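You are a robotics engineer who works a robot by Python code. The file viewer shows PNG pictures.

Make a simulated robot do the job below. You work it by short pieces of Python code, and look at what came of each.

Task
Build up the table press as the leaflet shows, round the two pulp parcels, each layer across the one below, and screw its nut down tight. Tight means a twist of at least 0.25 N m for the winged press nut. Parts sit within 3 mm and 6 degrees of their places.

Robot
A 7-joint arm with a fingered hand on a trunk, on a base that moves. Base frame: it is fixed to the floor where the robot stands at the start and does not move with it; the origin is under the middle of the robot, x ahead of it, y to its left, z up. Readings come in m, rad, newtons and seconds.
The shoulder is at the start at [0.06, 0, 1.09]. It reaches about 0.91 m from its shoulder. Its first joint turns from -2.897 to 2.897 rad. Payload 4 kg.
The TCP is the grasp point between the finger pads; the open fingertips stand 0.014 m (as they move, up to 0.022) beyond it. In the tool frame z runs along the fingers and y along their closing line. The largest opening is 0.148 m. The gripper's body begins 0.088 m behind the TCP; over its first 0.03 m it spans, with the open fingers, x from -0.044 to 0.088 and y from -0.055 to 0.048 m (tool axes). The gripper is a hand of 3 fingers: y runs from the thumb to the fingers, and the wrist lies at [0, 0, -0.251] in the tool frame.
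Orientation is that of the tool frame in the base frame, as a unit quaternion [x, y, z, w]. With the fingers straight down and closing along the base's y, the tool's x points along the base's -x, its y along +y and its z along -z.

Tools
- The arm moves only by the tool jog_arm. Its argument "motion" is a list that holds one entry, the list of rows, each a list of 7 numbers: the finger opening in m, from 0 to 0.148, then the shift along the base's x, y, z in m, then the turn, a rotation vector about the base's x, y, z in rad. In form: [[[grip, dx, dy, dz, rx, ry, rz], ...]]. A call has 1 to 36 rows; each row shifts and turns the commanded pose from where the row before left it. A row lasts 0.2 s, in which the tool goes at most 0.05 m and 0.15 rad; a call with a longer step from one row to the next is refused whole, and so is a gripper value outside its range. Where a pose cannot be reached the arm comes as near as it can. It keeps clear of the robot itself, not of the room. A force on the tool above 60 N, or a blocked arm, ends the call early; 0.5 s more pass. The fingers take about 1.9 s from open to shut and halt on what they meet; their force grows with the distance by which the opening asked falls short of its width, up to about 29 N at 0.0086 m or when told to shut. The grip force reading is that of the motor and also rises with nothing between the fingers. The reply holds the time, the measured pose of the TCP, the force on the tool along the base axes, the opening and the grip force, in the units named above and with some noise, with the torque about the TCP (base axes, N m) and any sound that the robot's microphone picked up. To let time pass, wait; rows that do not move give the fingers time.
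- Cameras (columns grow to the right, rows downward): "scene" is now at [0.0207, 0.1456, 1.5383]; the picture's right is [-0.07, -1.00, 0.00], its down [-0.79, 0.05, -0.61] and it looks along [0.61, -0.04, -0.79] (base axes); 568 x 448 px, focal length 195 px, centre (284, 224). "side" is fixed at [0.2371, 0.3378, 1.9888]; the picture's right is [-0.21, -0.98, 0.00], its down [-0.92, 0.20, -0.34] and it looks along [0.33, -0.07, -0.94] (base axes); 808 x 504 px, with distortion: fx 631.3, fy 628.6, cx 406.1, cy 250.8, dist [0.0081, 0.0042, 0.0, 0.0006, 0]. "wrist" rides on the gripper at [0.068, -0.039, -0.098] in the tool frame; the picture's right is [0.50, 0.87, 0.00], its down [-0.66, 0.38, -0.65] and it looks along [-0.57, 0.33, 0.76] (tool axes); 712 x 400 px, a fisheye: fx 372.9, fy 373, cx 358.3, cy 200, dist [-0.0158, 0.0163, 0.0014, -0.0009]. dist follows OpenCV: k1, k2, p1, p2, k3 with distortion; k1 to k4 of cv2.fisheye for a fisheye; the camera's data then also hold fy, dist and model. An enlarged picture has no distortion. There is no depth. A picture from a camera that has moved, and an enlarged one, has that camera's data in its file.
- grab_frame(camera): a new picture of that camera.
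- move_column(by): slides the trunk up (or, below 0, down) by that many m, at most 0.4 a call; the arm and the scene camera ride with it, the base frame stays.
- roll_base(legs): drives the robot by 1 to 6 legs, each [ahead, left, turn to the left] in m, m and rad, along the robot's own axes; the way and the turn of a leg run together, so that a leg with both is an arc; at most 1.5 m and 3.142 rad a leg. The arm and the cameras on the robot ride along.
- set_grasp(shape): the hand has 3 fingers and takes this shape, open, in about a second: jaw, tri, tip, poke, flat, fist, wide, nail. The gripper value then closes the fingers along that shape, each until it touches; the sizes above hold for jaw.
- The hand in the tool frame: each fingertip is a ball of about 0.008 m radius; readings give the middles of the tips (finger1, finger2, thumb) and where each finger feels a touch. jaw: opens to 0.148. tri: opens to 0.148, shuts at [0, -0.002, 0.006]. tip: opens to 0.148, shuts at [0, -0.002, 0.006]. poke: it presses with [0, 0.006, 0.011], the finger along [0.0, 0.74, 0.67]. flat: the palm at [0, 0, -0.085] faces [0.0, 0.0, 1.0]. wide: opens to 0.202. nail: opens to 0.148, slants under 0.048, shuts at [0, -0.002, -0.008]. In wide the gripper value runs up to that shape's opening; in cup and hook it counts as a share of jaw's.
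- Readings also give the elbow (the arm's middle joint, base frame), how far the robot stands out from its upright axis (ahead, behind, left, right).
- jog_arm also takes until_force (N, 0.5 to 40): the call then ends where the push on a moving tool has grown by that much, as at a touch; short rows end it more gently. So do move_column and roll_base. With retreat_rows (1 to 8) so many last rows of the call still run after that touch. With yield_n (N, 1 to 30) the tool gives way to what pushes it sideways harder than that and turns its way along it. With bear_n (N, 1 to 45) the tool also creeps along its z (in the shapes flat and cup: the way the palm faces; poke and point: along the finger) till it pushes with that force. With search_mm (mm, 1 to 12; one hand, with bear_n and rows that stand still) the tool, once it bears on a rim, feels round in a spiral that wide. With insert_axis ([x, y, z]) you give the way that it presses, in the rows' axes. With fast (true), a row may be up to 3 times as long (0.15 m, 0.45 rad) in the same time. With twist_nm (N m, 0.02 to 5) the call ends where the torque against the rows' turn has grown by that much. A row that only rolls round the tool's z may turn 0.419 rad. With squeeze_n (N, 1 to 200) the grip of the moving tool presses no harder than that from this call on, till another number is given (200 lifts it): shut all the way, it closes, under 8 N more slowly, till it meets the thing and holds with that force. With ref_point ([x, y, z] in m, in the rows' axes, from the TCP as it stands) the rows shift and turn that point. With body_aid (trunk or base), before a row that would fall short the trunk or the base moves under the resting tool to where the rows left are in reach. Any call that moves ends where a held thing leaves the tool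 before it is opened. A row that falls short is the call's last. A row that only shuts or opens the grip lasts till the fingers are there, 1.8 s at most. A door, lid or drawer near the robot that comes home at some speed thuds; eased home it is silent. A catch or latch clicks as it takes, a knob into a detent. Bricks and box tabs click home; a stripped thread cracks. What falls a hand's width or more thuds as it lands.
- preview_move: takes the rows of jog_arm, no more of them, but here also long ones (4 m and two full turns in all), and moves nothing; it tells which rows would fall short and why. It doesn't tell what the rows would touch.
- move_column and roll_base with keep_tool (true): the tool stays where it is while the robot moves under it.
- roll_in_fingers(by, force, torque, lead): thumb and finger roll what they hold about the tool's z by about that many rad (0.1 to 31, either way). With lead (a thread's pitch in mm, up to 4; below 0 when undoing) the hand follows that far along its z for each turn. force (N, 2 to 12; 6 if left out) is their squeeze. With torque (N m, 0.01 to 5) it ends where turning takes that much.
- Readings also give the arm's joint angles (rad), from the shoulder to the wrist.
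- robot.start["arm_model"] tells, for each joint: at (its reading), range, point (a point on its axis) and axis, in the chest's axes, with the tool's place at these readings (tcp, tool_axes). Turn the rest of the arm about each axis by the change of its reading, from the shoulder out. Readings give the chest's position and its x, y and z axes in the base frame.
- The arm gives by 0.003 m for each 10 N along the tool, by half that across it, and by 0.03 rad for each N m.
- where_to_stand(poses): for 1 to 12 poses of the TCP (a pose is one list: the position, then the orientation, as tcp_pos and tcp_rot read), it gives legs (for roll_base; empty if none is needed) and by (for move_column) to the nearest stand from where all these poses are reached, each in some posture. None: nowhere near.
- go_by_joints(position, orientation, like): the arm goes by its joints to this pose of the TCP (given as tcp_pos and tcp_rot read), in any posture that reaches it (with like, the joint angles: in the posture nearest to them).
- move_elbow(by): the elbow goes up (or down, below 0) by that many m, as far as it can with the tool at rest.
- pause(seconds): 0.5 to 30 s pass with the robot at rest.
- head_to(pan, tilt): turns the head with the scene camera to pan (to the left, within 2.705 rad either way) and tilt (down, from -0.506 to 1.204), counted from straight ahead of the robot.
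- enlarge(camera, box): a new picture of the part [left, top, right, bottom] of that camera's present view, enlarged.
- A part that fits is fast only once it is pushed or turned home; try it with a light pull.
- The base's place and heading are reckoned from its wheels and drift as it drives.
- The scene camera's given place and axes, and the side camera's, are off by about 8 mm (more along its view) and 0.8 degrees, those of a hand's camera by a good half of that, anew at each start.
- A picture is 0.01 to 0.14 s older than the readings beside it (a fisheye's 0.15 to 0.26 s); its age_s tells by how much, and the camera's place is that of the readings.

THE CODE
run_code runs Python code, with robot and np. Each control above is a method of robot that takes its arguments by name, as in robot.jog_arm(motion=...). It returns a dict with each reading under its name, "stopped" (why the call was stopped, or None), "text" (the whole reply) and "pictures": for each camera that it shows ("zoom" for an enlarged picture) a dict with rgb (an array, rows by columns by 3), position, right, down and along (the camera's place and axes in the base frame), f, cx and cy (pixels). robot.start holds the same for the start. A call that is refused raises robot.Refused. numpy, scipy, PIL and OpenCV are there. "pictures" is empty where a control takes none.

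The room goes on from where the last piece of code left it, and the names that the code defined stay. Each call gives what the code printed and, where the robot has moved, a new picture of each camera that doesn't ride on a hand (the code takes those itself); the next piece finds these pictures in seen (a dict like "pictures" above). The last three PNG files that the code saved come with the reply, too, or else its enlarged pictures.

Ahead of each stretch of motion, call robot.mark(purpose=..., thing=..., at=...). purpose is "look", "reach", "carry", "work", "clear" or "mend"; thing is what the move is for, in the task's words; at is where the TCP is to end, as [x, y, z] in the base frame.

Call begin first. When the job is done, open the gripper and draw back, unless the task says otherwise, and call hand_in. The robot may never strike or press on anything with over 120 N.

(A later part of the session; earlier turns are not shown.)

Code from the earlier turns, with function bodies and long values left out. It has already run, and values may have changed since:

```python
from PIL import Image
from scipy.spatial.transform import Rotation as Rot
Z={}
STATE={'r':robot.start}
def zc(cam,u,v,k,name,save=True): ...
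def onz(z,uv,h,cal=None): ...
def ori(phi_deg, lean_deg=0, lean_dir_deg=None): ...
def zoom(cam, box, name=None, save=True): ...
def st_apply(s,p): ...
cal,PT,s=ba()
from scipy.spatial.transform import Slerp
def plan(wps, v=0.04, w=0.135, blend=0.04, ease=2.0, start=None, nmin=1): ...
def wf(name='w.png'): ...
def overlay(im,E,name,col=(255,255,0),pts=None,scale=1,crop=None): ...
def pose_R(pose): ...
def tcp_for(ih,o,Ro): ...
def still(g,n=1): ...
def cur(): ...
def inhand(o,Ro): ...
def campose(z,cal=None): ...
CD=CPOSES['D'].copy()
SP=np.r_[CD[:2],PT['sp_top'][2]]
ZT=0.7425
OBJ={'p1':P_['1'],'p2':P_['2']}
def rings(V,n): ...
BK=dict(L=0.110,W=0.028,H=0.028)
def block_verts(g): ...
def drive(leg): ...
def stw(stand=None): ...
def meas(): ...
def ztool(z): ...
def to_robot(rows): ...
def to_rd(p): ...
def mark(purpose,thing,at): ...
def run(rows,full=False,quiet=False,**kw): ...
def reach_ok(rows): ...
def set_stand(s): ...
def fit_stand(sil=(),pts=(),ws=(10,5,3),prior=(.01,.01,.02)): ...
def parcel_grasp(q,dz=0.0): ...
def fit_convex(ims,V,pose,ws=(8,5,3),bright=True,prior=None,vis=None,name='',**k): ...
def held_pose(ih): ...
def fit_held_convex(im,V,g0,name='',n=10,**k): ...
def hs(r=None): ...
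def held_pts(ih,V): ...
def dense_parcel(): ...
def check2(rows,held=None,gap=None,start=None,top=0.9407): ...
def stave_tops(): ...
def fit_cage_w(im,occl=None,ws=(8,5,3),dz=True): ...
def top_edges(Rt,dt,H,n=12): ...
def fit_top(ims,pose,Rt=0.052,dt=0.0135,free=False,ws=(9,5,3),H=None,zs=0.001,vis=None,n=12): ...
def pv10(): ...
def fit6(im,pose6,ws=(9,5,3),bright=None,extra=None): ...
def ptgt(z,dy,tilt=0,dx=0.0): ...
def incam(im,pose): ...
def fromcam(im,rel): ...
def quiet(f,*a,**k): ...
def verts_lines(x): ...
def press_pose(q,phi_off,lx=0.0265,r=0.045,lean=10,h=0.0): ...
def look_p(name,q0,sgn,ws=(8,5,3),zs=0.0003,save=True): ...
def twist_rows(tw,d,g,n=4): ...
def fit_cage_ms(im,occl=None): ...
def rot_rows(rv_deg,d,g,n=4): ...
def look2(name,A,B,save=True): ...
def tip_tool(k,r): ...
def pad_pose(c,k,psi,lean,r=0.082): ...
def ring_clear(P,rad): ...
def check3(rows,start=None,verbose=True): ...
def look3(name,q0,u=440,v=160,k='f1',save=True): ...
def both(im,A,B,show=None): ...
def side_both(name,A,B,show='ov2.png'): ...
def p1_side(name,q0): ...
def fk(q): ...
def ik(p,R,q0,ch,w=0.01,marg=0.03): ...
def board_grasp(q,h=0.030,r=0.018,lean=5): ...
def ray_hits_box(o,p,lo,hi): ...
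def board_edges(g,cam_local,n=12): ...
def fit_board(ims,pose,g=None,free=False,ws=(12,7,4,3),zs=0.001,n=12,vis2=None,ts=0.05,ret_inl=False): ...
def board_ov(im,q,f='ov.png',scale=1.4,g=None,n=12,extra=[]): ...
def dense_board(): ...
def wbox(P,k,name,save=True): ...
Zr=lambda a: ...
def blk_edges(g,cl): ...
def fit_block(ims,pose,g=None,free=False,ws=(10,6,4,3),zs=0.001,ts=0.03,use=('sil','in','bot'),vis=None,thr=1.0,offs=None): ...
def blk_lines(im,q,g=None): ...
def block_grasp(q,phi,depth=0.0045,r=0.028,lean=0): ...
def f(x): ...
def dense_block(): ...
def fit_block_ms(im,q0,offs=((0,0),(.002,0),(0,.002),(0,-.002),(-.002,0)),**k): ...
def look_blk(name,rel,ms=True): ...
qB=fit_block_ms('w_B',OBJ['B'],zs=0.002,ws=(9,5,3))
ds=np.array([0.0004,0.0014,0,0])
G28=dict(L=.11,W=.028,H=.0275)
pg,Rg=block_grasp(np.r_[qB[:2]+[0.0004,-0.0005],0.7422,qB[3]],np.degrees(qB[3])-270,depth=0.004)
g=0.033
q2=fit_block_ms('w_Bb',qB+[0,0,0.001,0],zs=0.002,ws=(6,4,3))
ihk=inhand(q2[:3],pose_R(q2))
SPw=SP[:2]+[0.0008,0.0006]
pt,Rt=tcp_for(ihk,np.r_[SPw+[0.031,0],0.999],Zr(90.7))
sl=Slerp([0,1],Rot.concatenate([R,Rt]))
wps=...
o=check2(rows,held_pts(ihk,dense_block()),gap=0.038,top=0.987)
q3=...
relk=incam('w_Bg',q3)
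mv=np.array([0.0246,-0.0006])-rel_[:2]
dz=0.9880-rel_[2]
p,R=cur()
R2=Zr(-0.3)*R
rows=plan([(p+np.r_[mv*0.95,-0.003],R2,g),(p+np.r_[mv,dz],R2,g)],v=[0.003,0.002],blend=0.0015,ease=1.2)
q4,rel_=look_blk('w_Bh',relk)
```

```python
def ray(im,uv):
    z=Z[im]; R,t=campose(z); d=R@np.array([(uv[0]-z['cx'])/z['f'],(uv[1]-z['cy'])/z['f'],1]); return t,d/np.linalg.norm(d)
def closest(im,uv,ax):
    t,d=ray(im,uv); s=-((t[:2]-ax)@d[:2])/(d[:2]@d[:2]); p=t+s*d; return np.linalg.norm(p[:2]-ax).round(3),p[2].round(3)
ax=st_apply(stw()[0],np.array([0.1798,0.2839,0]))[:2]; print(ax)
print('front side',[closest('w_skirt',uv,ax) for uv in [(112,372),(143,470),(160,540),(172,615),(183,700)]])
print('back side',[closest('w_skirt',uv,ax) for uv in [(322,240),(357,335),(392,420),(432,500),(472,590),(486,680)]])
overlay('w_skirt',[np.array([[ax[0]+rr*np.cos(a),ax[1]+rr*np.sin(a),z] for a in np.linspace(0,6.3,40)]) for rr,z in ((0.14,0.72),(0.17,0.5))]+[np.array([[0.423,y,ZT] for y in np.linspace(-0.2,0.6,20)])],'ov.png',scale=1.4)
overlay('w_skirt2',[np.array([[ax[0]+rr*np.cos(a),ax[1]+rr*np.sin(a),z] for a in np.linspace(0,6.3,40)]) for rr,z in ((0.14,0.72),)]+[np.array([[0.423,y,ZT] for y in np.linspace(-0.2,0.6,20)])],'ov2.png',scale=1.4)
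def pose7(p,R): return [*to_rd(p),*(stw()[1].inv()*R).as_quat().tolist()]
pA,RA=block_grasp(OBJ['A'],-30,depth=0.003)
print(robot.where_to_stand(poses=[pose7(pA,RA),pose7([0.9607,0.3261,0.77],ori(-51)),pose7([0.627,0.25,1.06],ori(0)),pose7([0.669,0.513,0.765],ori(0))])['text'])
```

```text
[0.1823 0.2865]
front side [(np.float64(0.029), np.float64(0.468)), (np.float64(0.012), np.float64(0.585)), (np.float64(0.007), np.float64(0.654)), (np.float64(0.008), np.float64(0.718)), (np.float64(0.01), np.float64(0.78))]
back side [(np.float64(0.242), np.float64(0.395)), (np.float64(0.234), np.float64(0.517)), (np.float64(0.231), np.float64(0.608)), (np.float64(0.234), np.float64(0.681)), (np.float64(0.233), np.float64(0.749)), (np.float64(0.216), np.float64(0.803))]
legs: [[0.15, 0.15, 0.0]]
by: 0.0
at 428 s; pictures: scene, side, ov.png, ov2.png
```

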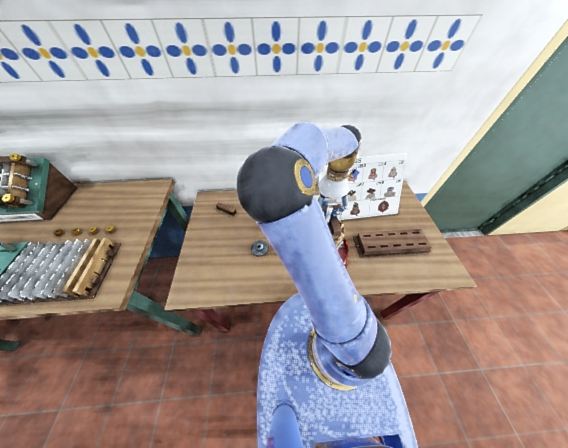

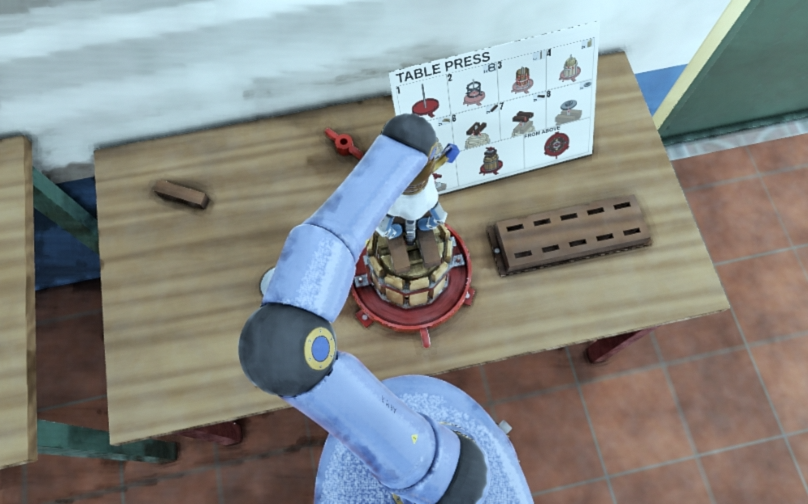

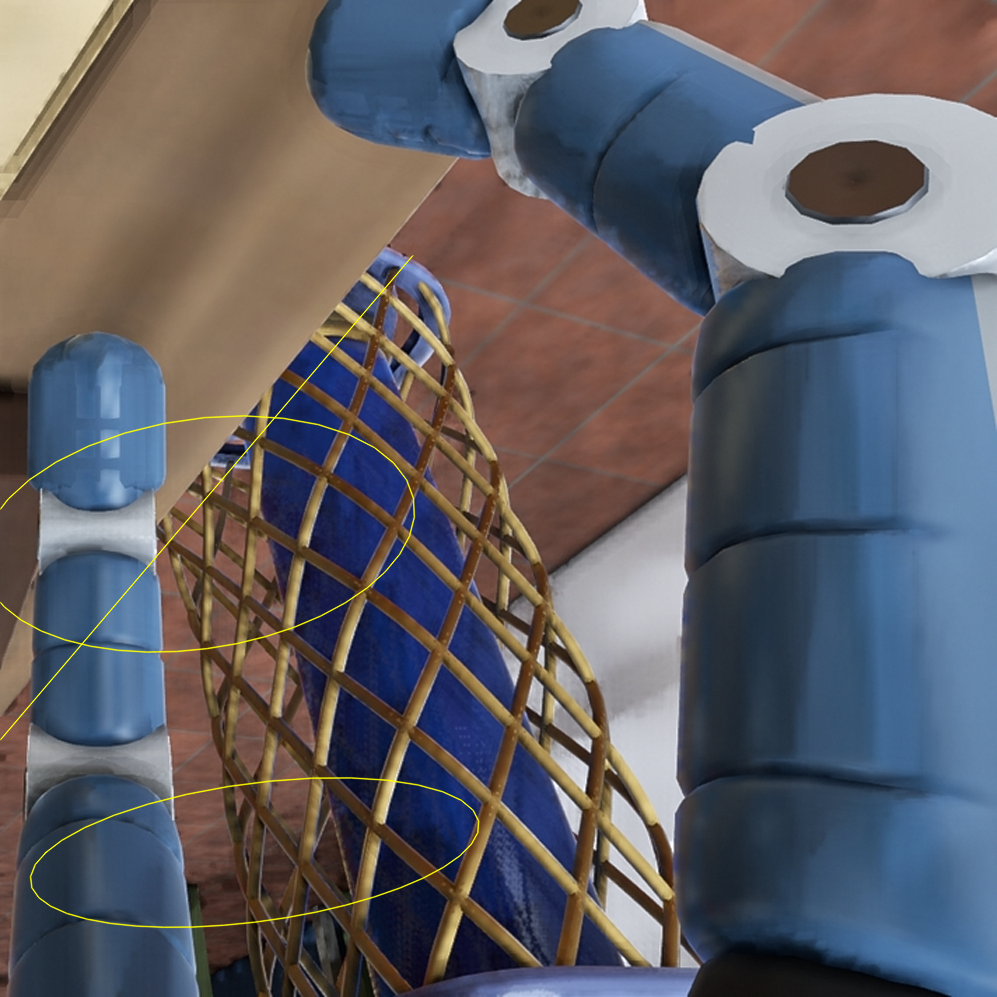

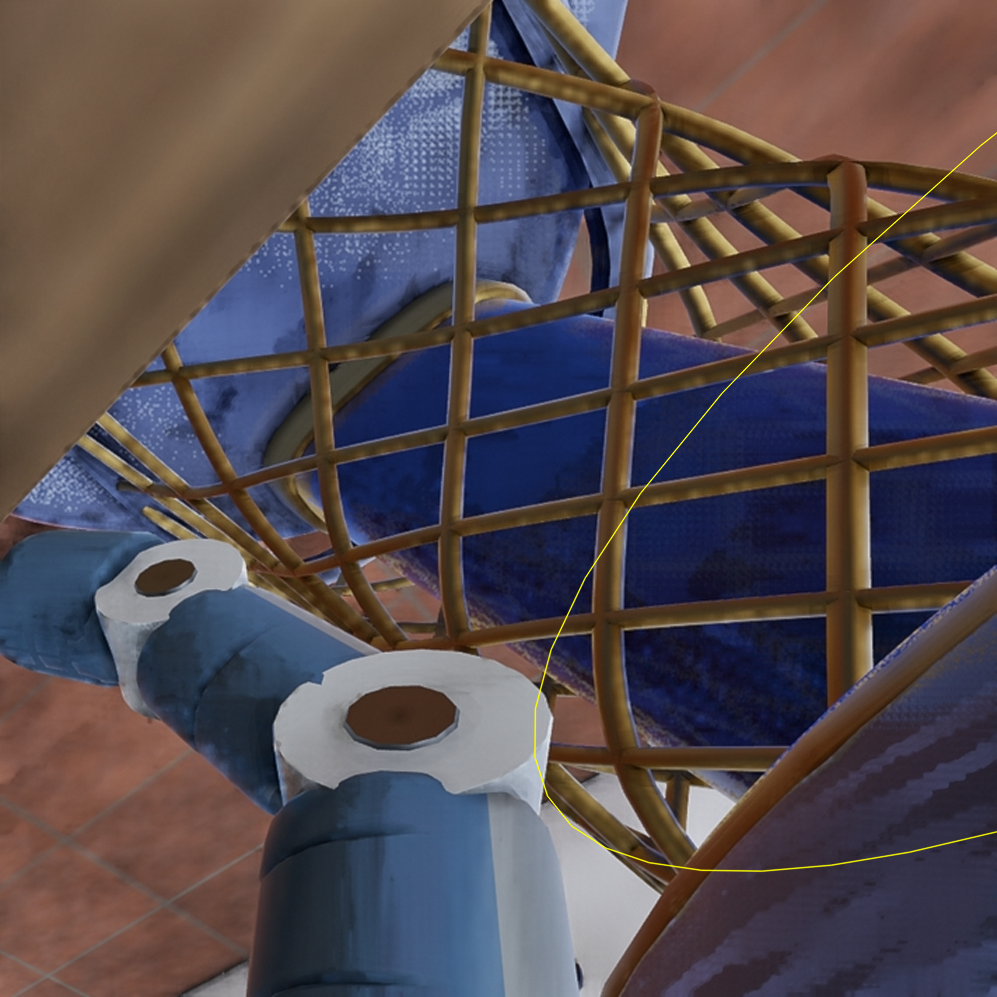

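```python
zc('side',200,440,4,'s_leg'); zc('scene',215,318,5,'c_leg')
print(robot.start['text'][:1200])
```

```text
clock: 0.0
tcp_pos: [0.392, -0.0527, 1.1188]
tcp_rot: [0.0, 1.0, 0.001, 0.0]
force: [-0.2, -0.1, 0.8]
moment: [0.02, -0.03, 0.03]
finger_gap: 0.1475
grasp_force: 0.0
shape: jaw
fingertips: [[0.071, 0.041, 0.0058], [-0.0712, 0.0415, 0.0065], [0.0003, -0.0829, 0.0056]]
joint angles: [-0.611, -0.08, -0.724, 1.923, -0.056, 1.279, -1.669]
elbow: [0.0729, -0.0204, 1.4268]
trunk travel left (down, up): [-0.525, 0.065]
robot x, y, heading: [-0.0017, 0.0025, 0.002]
stands out: [0.475, 0.285, 0.328, 0.261]
chest position: [-0.0001, -0.0004, 1.089]
chest axes: [[1.0, 0.0, 0.0], [0.0, 1.0, -0.0001], [0.0, 0.0001, 1.0]]
head pan, tilt: [-0.068, 0.918]
at 428 s; pictures: s_leg.png, c_leg.png
```

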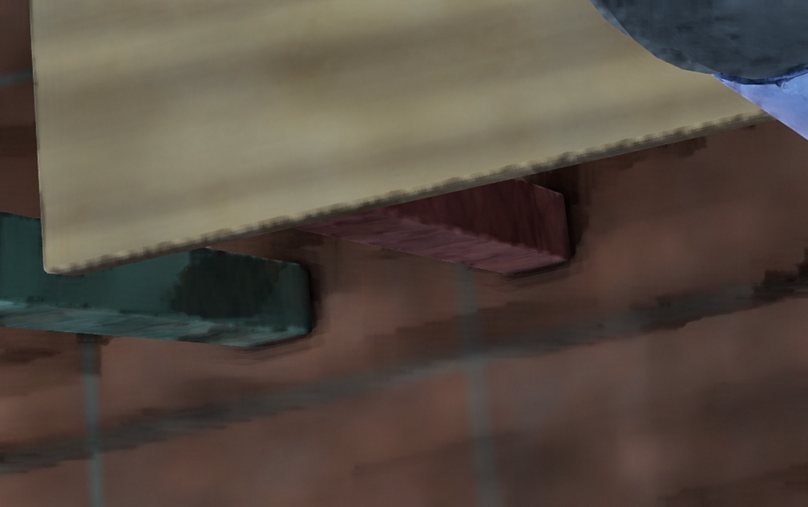

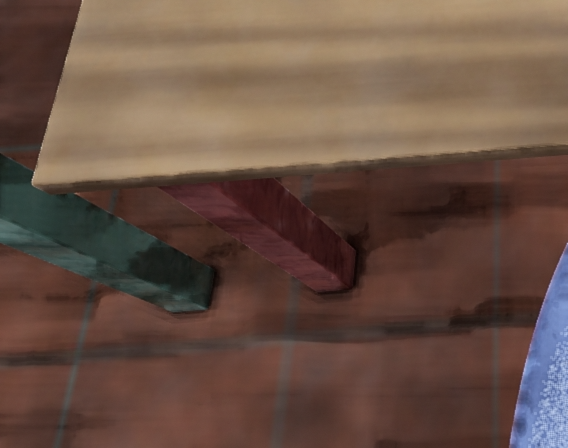

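```python
import inspect
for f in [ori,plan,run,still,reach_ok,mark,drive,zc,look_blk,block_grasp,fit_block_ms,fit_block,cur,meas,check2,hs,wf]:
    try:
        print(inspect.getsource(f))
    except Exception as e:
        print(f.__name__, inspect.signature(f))
print(STATE)
print(OBJ)
```

```text
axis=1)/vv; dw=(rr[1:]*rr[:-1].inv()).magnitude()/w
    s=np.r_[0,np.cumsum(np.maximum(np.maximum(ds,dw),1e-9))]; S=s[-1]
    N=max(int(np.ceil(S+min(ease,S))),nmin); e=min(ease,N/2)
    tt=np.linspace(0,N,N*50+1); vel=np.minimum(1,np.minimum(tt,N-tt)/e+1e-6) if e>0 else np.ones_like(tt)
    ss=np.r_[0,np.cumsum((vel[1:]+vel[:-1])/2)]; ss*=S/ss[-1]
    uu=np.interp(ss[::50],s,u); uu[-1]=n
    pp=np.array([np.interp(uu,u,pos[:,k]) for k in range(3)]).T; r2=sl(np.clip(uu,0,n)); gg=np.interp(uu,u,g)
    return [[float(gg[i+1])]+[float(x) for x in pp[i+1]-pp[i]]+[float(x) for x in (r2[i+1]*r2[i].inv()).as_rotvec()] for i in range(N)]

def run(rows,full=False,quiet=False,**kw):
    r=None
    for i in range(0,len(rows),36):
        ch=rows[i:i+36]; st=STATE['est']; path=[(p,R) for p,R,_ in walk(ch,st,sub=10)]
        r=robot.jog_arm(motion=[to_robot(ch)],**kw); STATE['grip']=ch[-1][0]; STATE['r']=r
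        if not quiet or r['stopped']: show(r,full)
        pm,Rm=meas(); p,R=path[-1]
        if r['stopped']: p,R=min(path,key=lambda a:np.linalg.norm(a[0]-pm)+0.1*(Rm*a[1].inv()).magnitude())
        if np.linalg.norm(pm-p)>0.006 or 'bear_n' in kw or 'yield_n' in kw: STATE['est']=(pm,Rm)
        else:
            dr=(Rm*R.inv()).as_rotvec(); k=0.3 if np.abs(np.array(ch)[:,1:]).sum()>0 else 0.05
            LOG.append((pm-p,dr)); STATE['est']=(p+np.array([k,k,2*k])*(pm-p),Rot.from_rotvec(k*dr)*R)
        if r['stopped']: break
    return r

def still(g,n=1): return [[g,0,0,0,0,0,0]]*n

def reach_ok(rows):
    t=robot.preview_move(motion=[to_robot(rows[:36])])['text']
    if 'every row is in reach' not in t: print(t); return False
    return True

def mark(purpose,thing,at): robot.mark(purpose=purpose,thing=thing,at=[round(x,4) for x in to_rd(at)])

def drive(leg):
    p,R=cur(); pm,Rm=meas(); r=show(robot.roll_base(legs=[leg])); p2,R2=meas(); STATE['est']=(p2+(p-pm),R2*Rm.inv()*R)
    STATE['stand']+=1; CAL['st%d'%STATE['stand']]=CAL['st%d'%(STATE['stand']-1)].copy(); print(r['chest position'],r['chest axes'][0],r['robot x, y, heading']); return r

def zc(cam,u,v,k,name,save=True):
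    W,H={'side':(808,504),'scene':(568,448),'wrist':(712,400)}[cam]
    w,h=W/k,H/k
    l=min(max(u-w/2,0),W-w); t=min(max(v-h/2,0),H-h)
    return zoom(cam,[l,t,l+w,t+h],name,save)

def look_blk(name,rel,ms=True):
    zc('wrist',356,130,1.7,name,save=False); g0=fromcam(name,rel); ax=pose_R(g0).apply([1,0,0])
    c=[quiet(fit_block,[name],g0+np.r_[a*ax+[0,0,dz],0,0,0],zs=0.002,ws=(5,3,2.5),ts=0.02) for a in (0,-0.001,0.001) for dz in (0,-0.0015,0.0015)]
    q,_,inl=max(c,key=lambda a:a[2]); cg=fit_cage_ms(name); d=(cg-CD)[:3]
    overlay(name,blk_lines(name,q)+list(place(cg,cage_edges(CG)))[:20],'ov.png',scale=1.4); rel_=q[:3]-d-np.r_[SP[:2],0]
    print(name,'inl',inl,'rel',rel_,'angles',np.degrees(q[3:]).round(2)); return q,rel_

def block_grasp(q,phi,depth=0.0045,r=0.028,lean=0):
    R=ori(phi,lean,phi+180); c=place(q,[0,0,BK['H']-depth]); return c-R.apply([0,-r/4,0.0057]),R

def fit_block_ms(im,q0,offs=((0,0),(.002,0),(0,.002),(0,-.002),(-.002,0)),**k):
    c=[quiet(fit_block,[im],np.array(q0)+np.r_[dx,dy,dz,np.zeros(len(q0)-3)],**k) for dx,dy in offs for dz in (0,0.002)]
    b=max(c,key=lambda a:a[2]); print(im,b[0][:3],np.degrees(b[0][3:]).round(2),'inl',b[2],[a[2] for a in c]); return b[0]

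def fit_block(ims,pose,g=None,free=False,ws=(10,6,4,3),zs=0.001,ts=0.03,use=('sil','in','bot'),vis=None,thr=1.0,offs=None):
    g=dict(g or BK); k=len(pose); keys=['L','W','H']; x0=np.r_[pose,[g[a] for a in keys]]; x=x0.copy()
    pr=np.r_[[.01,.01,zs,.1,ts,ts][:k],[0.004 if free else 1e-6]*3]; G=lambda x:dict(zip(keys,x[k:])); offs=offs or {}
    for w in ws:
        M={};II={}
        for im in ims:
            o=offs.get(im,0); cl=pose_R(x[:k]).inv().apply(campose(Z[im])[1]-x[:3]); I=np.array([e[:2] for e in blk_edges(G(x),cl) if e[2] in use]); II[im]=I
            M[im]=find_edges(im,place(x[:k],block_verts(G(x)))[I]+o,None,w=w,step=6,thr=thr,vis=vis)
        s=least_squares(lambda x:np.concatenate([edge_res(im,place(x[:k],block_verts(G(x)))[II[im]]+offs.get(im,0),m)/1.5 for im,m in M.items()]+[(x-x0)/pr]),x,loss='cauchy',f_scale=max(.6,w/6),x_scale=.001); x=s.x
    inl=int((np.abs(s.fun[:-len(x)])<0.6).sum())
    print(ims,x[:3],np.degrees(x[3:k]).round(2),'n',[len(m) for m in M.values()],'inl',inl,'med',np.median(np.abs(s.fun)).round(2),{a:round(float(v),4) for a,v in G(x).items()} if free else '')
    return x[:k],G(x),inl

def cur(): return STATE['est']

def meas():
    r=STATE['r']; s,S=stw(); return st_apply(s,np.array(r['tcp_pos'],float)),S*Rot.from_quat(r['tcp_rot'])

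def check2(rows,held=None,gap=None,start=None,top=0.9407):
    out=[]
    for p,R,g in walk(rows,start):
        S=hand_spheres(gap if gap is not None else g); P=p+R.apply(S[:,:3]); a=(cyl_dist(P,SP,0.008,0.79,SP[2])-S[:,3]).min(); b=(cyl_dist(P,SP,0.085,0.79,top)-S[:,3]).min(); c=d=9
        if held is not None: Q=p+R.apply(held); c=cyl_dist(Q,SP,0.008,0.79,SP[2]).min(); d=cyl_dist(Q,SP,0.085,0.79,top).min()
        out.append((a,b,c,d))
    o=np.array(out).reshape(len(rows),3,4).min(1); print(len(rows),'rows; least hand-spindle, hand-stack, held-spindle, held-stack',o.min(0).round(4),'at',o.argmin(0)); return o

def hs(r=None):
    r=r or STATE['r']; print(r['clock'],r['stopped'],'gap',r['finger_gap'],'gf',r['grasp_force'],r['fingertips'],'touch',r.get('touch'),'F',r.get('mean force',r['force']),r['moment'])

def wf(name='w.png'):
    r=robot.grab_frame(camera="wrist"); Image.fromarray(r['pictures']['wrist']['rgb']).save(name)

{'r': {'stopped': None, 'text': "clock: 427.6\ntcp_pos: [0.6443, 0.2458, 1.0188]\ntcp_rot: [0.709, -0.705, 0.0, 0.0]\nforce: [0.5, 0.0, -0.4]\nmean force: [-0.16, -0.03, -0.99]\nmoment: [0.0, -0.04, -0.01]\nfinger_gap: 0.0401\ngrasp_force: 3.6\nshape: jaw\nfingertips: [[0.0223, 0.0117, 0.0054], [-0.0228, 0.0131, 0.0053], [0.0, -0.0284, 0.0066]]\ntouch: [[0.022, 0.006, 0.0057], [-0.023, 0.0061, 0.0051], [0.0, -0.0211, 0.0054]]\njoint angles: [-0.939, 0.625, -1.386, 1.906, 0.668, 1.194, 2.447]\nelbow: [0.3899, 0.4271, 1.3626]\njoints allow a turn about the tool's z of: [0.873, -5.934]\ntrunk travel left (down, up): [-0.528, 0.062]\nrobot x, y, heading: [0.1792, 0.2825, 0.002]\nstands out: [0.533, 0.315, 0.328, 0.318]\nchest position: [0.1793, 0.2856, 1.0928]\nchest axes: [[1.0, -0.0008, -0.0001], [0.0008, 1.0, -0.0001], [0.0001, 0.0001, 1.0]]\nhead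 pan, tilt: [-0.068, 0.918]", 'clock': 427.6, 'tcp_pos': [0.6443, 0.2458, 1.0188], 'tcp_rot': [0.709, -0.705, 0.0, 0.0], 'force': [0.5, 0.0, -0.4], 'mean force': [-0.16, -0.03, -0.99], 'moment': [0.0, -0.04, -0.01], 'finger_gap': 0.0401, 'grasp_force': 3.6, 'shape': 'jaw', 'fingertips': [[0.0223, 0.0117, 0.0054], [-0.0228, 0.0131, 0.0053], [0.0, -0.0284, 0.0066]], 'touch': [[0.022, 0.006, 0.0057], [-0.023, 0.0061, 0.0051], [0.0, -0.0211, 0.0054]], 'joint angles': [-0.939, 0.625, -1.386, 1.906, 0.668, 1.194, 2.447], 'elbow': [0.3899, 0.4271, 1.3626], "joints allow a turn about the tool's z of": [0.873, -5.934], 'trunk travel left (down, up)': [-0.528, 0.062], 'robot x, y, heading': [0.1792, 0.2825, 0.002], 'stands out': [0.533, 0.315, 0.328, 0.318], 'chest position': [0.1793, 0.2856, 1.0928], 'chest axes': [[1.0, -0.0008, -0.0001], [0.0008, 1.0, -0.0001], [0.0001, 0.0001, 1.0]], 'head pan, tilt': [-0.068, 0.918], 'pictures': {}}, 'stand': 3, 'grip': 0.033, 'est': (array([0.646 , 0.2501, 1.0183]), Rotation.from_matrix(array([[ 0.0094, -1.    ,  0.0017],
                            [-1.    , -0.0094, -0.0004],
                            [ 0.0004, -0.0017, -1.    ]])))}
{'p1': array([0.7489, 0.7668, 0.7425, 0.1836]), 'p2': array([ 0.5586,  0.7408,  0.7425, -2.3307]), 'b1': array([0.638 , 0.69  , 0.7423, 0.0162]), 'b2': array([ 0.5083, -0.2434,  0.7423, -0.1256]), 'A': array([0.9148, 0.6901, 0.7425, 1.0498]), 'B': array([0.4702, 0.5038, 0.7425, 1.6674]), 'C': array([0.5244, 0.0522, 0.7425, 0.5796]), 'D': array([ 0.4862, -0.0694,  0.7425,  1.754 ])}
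at 428 s; pictures: none, as the robot has not moved
```

```python
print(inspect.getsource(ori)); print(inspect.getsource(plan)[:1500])
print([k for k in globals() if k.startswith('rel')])
print(cur()[0],meas()[0])
for n in ['s_leg','c_leg']:
    print(n, Z[n]['rgb'].shape)
print([onz('s_leg',uv,0) for uv in [(570,258),(505,275),(565,195)]],[onz('c_leg',uv,0) for uv in [(353,288),(320,294)]])
print(PT)
Image.fromarray(Z['s_leg']['rgb']).save('a.png');Image.fromarray(Z['c_leg']['rgb']).save('b.png')
zc('side',404,252,1,'s_all')
```

```text
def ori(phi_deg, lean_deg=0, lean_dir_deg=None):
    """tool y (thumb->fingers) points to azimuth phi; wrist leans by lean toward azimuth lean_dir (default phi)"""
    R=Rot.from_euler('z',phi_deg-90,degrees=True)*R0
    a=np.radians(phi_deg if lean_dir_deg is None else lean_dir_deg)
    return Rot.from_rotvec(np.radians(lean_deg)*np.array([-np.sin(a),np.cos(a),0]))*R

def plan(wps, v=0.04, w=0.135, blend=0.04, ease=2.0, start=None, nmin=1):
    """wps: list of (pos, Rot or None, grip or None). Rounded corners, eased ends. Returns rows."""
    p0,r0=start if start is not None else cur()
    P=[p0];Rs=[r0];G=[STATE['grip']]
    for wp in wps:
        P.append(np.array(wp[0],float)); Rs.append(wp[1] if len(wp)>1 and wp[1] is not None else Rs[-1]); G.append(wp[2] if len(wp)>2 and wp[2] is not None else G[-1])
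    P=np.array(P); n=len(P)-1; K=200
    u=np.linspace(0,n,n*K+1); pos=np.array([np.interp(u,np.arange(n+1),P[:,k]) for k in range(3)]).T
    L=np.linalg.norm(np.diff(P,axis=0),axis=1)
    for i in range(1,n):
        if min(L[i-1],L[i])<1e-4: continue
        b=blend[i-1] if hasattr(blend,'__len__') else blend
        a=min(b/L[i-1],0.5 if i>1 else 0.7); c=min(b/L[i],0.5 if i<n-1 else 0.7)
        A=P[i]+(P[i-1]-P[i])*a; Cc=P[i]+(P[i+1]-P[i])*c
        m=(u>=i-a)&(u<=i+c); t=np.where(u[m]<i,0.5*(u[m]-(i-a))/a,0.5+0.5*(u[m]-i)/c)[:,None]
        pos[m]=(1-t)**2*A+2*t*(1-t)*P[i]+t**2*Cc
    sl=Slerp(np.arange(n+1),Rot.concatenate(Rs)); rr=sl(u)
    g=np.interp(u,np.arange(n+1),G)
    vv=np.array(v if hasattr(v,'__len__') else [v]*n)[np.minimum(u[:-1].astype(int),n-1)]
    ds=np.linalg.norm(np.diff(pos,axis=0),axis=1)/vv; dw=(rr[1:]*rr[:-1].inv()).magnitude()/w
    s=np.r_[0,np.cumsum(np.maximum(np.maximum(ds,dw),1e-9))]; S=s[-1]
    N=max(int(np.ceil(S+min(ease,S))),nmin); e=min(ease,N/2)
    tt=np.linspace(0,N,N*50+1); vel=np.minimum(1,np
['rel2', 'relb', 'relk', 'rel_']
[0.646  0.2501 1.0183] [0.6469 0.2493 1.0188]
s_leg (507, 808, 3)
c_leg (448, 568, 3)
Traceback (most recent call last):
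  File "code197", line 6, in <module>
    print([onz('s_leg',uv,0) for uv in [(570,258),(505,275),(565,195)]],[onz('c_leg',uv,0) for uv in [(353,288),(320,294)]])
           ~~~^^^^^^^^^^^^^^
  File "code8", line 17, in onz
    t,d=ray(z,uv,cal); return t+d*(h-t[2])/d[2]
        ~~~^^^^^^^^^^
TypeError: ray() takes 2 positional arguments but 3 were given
at 428 s; pictures: none, as the robot has not moved
```

```python
def onz(z,uv,h):
    t,d=ray(z,uv); return t+d*(h-t[2])/d[2]
print([onz('s_leg',uv,0) for uv in [(570,258),(505,275),(565,195)]],[onz('c_leg',uv,0) for uv in [(353,288),(320,294)]])
print(PT)
Image.fromarray(Z['s_leg']['rgb']).save('a.png');Image.fromarray(Z['c_leg']['rgb']).save('b.png')
zc('side',404,252,1,'s_all')
```

```text
[array([0.4636, 0.8024, 0.    ]), array([0.4618, 0.8517, 0.    ]), array([0.5101, 0.8004, 0.    ])] [array([0.4644, 0.8006, 0.    ]), array([0.4604, 0.8455, 0.    ])]
{'sp_top': array([0.6277, 0.2505, 1.0508]), 'pinL': array([0.6275, 0.3491, 0.8101]), 'pinR': array([0.628 , 0.1513, 0.8101]), 'scrL': array([0.5657, 0.3572, 0.748 ]), 'scrR': array([0.5663, 0.1437, 0.748 ]), 'rackscr': array([0.646 , 0.0603, 0.753 ]), 'tab': array([0.8174, 0.5133, 0.7472]), 'nut': array([0.96  , 0.3258, 0.7717]), 'plate': array([0.6704, 0.5137, 0.7591]), 'F1': array([0.6218, 0.0174, 0.896 ]), 'F3': array([ 0.6217, -0.0994,  0.8957]), 'F5': array([ 0.622 , -0.2151,  0.896 ]), 'B1': array([0.6807, 0.017 , 0.8962]), 'p1a': array([0.7478, 0.8227, 0.873 ]), 'p2a': array([0.5114, 0.7715, 0.8731]), 'p2b': array([0.5906, 0.6954, 0.8731]), 'b1a': array([0.6735, 0.6499, 0.7722]), 'b1b': array([0.6544, 0.7292, 0.7721]), 'b2': array([ 0.5251, -0.1878,  0.7526]), 'postnear': array([0.8338, 0.5121, 0.8622]), 'postfar': array([0.999 , 0.5085, 0.862 ])}
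at 428 s; pictures: a.png, b.png, s_all.png
```

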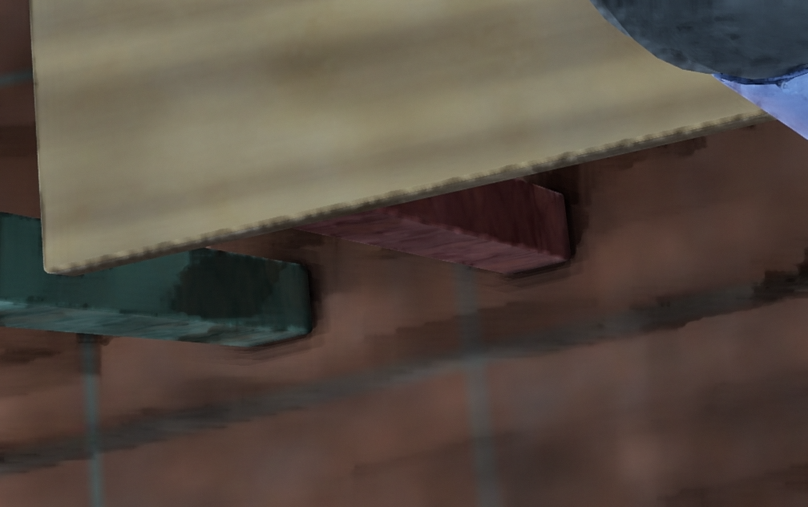

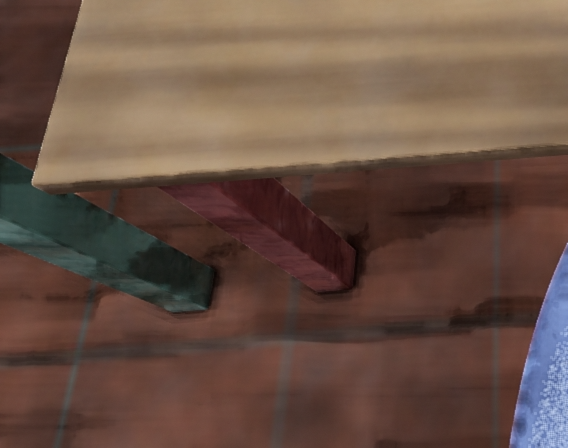

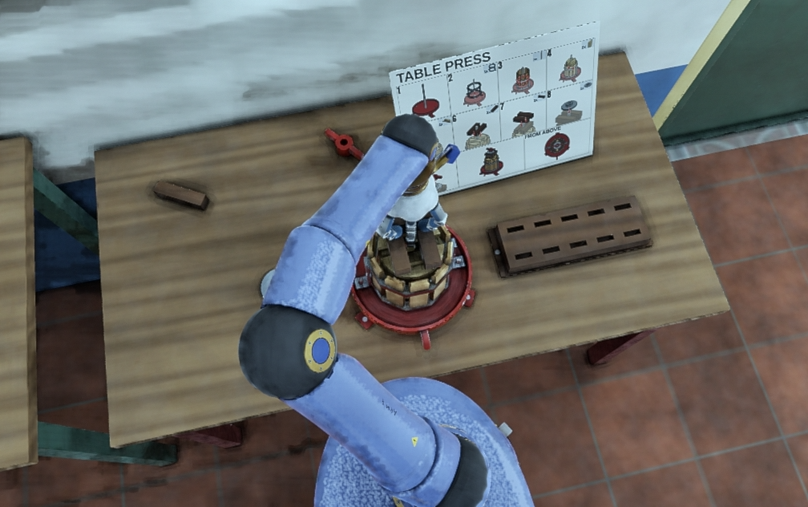

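```python
q,rl=look_blk('wB9',relk)
p,R=cur(); tgt=p+[-0.0004,0,-0.0026]
mark('carry','upper block (far side)',tgt)
r=run(plan([(tgt,None,0.033)],v=0.0015,ease=1)+still(0.033,2),quiet=True); hs()
q,rl=look_blk('wB10',relk)
```

```text
wB9 frame seen - model [ 0.0015  0.0002 -0.0002 -0.0005] inl 54
wB9 inl 101 rel [ 0.0253 -0.0005  0.9902] angles [90.99 -0.34  0.3 ]
428.7 None gap 0.0402 gf 3.6 [[0.0223, 0.0117, 0.0054], [-0.021, 0.0132, 0.0054], [0.0, -0.0284, 0.0066]] touch [[0.0221, 0.0057, 0.0043], [-0.0213, 0.0064, 0.0061], [0.0002, -0.0219, 0.0062]] F [0.41, -0.27, 1.38] [0.0, -0.06, 0.02]
wB10 frame seen - model [ 0.0023  0.0011 -0.0001 -0.0001] inl 54
wB10 inl 99 rel [ 0.0247 -0.0002  0.9881] angles [90.88  0.28 -1.07]
at 429 s; pictures: scene, side, ov.png
```

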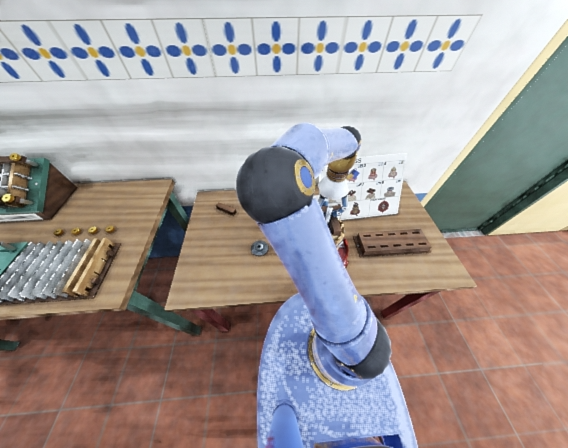

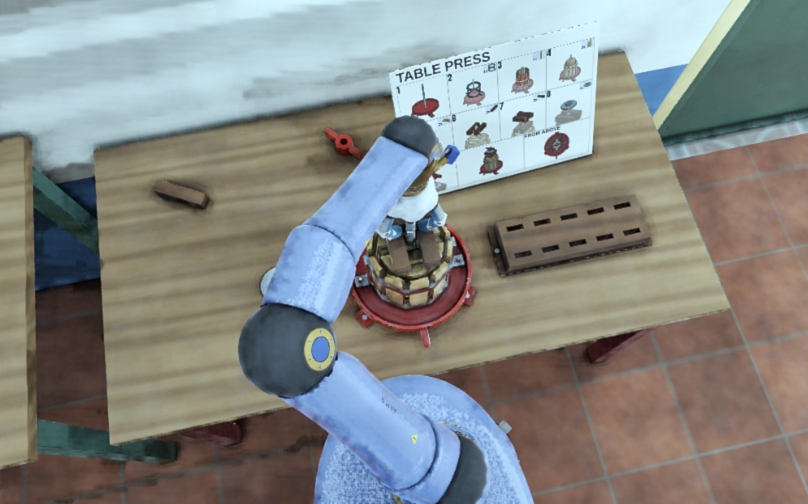

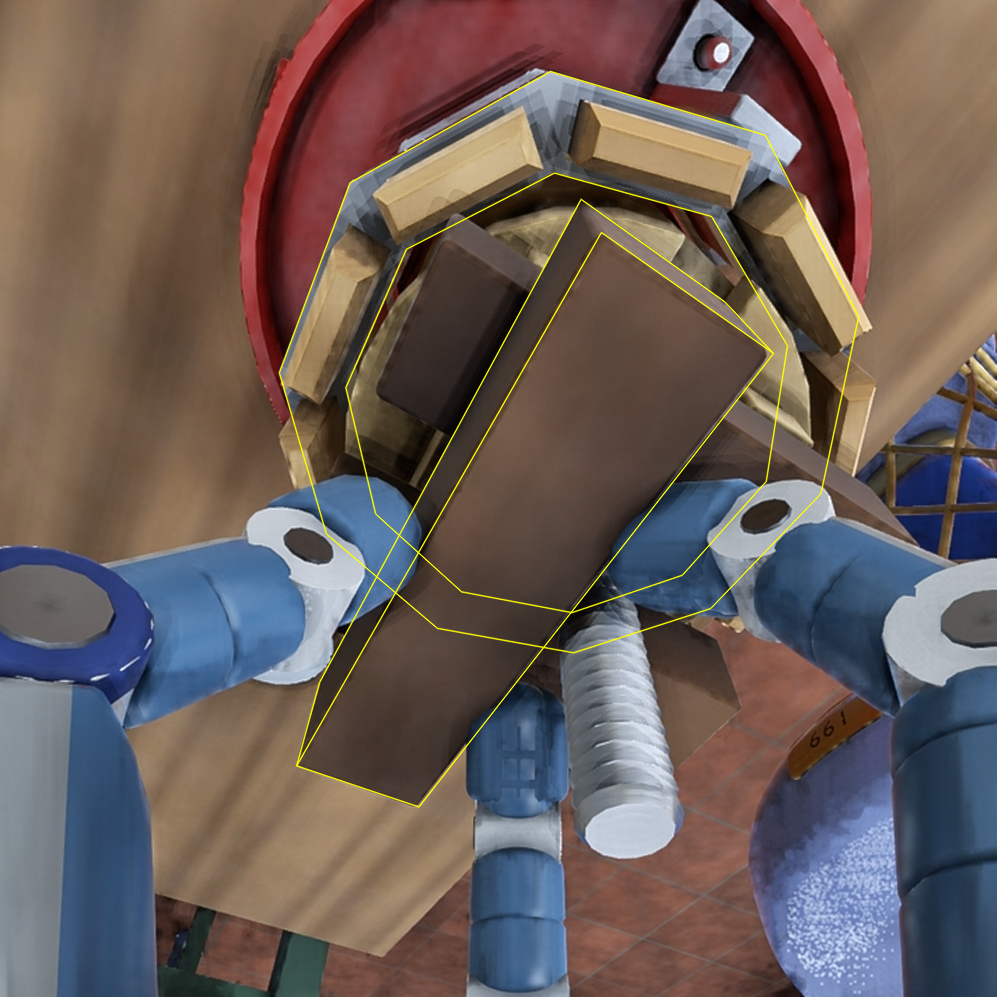

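```python
p,R=cur(); up=np.array([p[0]+0.004,p[1],1.095])
mark('clear','upper block (far side)',up)
r=run(still(0.053,2),quiet=True); hs()
rows=plan([(p+[0,0,0.03],None,0.053),(up,None,0.058)],v=[0.014,0.03],blend=0.01,ease=1.5)
check2(rows)
r=run(rows,quiet=True,squeeze_n=3.5); hs()
zc('wrist',356,130,1.7,'wB11')
```

```text
430.1 None gap 0.0522 gf 0.0 [[0.0291, 0.0171, 0.0058], [-0.0294, 0.0165, 0.006], [-0.0006, -0.0342, 0.0064]] touch None F [0.14, 0.06, 0.59] [0.01, -0.04, 0.02]
6 rows; least hand-spindle, hand-stack, held-spindle, held-stack [0.0135 0.063  9.     9.    ] at [0 0 0 0]
431.7 None gap 0.0576 gf 0.2 [[0.032, 0.0183, 0.0056], [-0.0319, 0.0192, 0.0053], [0.0006, -0.0373, 0.0064]] touch None F [0.5, 0.3, 0.1] [0.02, 0.02, 0.0]
at 432 s; pictures: scene, side, wB11.png
```

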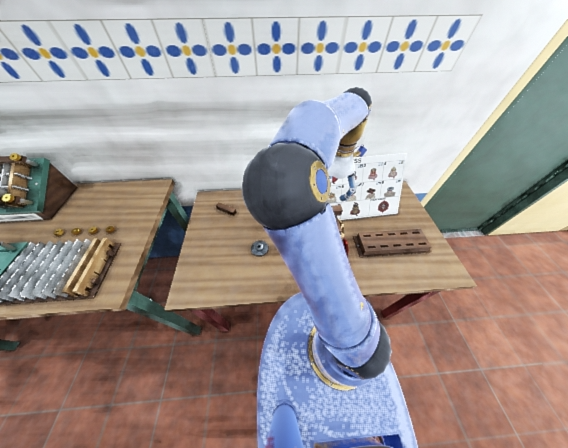

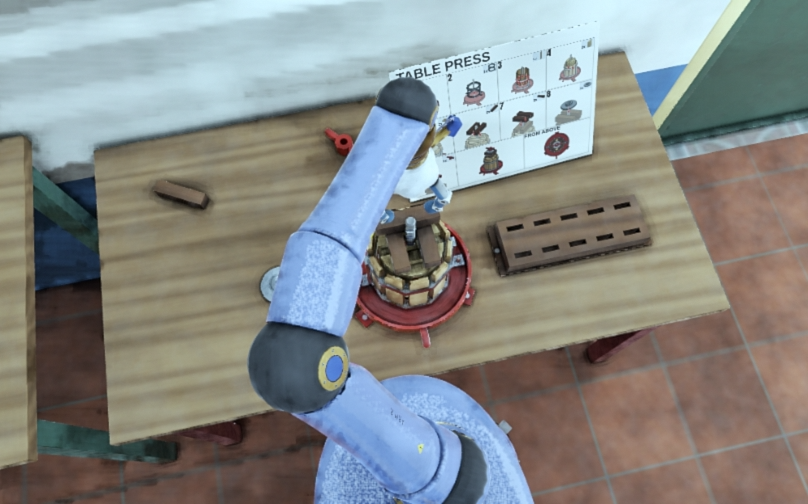

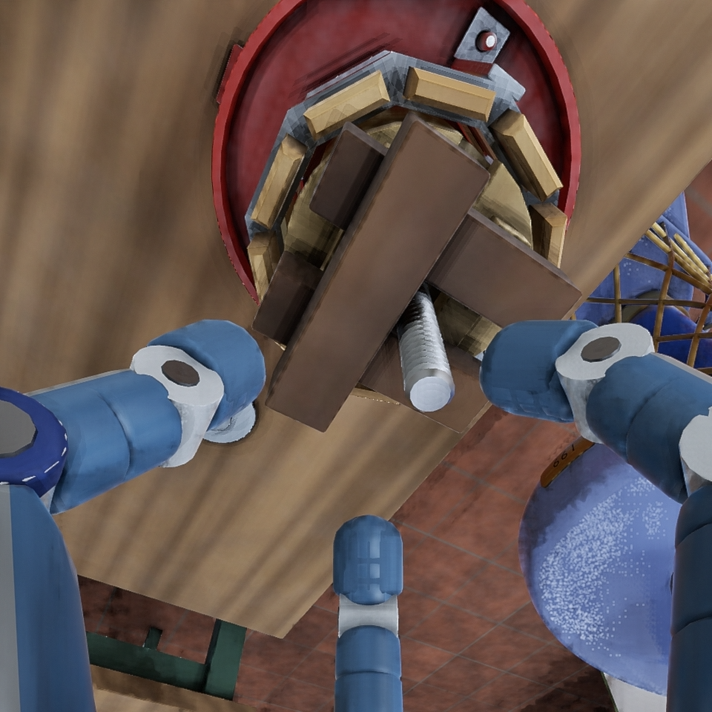

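```python
q0=np.r_[SP[0]+0.0262,SP[1]+0.0005,0.9885,np.radians(91),0,0]
qB=fit_block_ms('wB11',q0,zs=0.001,ws=(5,3,2.5),ts=0.01); cg=fit_cage_ms('wB11'); print(qB[:3]-(cg-CD)[:3]-np.r_[SP[:2],0])
wf('w.png')
zc('side',420,430,3,'s_ch')
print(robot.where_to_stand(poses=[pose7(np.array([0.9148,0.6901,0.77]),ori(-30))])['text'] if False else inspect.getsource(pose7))
```

```text
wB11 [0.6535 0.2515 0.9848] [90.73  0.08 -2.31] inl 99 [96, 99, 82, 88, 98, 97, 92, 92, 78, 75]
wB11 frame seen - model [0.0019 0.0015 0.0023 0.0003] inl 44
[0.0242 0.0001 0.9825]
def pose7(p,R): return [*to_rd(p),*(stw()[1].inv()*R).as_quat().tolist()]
at 432 s; pictures: w.png, s_ch.png
```

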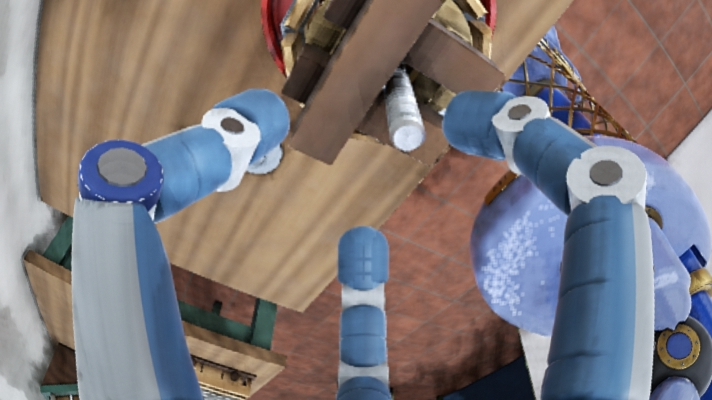

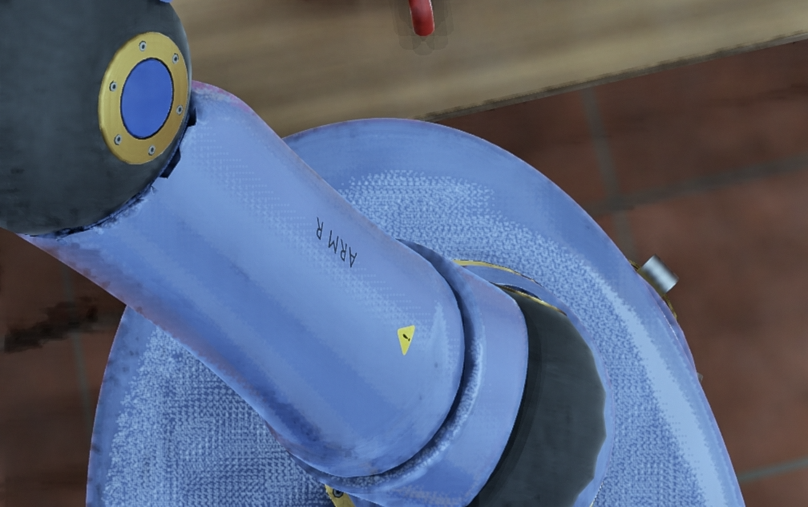

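```python
p,R=cur()
mark('reach','upper block (near side)',p+[0.12,0.135,0])
r=drive([0.12,0.135,0]); print(cur()[0], r['stands out'])
zc('side',180,195,8,'sA2')
```

```text
t 433.3 stop None | tcp [0.7668 0.3786 1.094 ] phi -179.68 zaxis [ 0.0028  0.     -1.    ] | F [0.1, 0.6, -1.2] M [0.02, -0.01, 0.0] gap 0.0576 gf 0.2
[0.3003, 0.415, 1.0926] [1.0, -0.001, 0.0005] [0.3004, 0.4179, 0.001]
[0.7701 0.381  1.094 ] [0.54, 0.307, 0.327, 0.305]
at 433 s; pictures: scene, side, sA2.png
```

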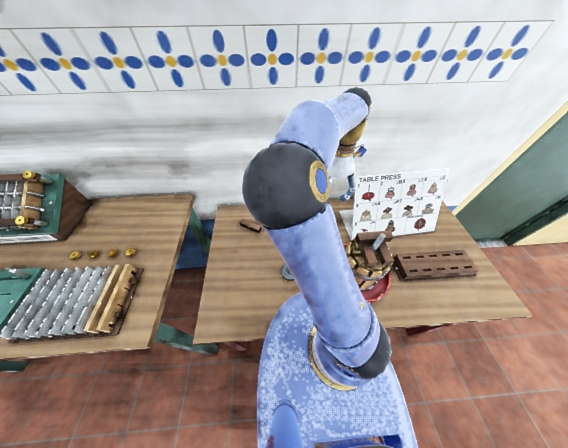

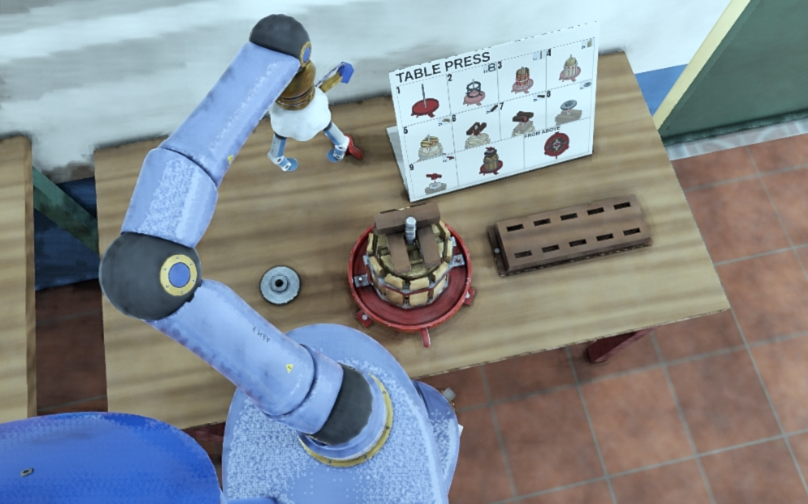

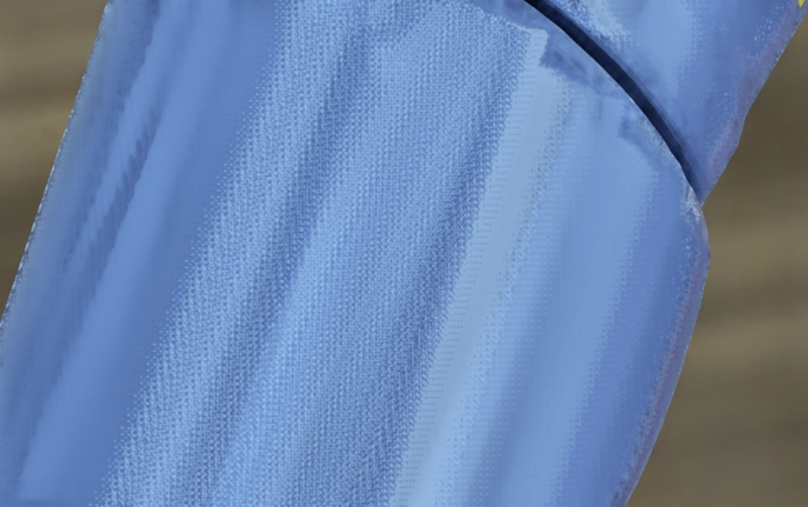

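```python
zc('side',411,240,7,'sP4')
zc('side',280,285,8,'sPl4')
qA=np.r_[OBJ['A'],0,0]
pg,Rg=block_grasp(qA,np.degrees(qA[3])-90,depth=0.0025)
print(pg)
rows=plan([(pg+[-0.015,-0.03,0.12],ori(-40),0.07),(pg+[0,0,0.04],Rg,0.07)],v=0.04,w=0.14,blend=0.06)
print(len(rows),reach_ok(rows))
Ga=np.r_[SP[0]+0.0246+ds[0],SP[1]+ds[1],0.9867,np.radians(90.7)]
print(G28,BK)
```

```text
[0.9209 0.6866 0.7717]
22 True
{'L': 0.11, 'W': 0.028, 'H': 0.0275} {'L': 0.11, 'W': 0.028, 'H': 0.026}
at 433 s; pictures: scene, side, sP4.png, sPl4.png
```

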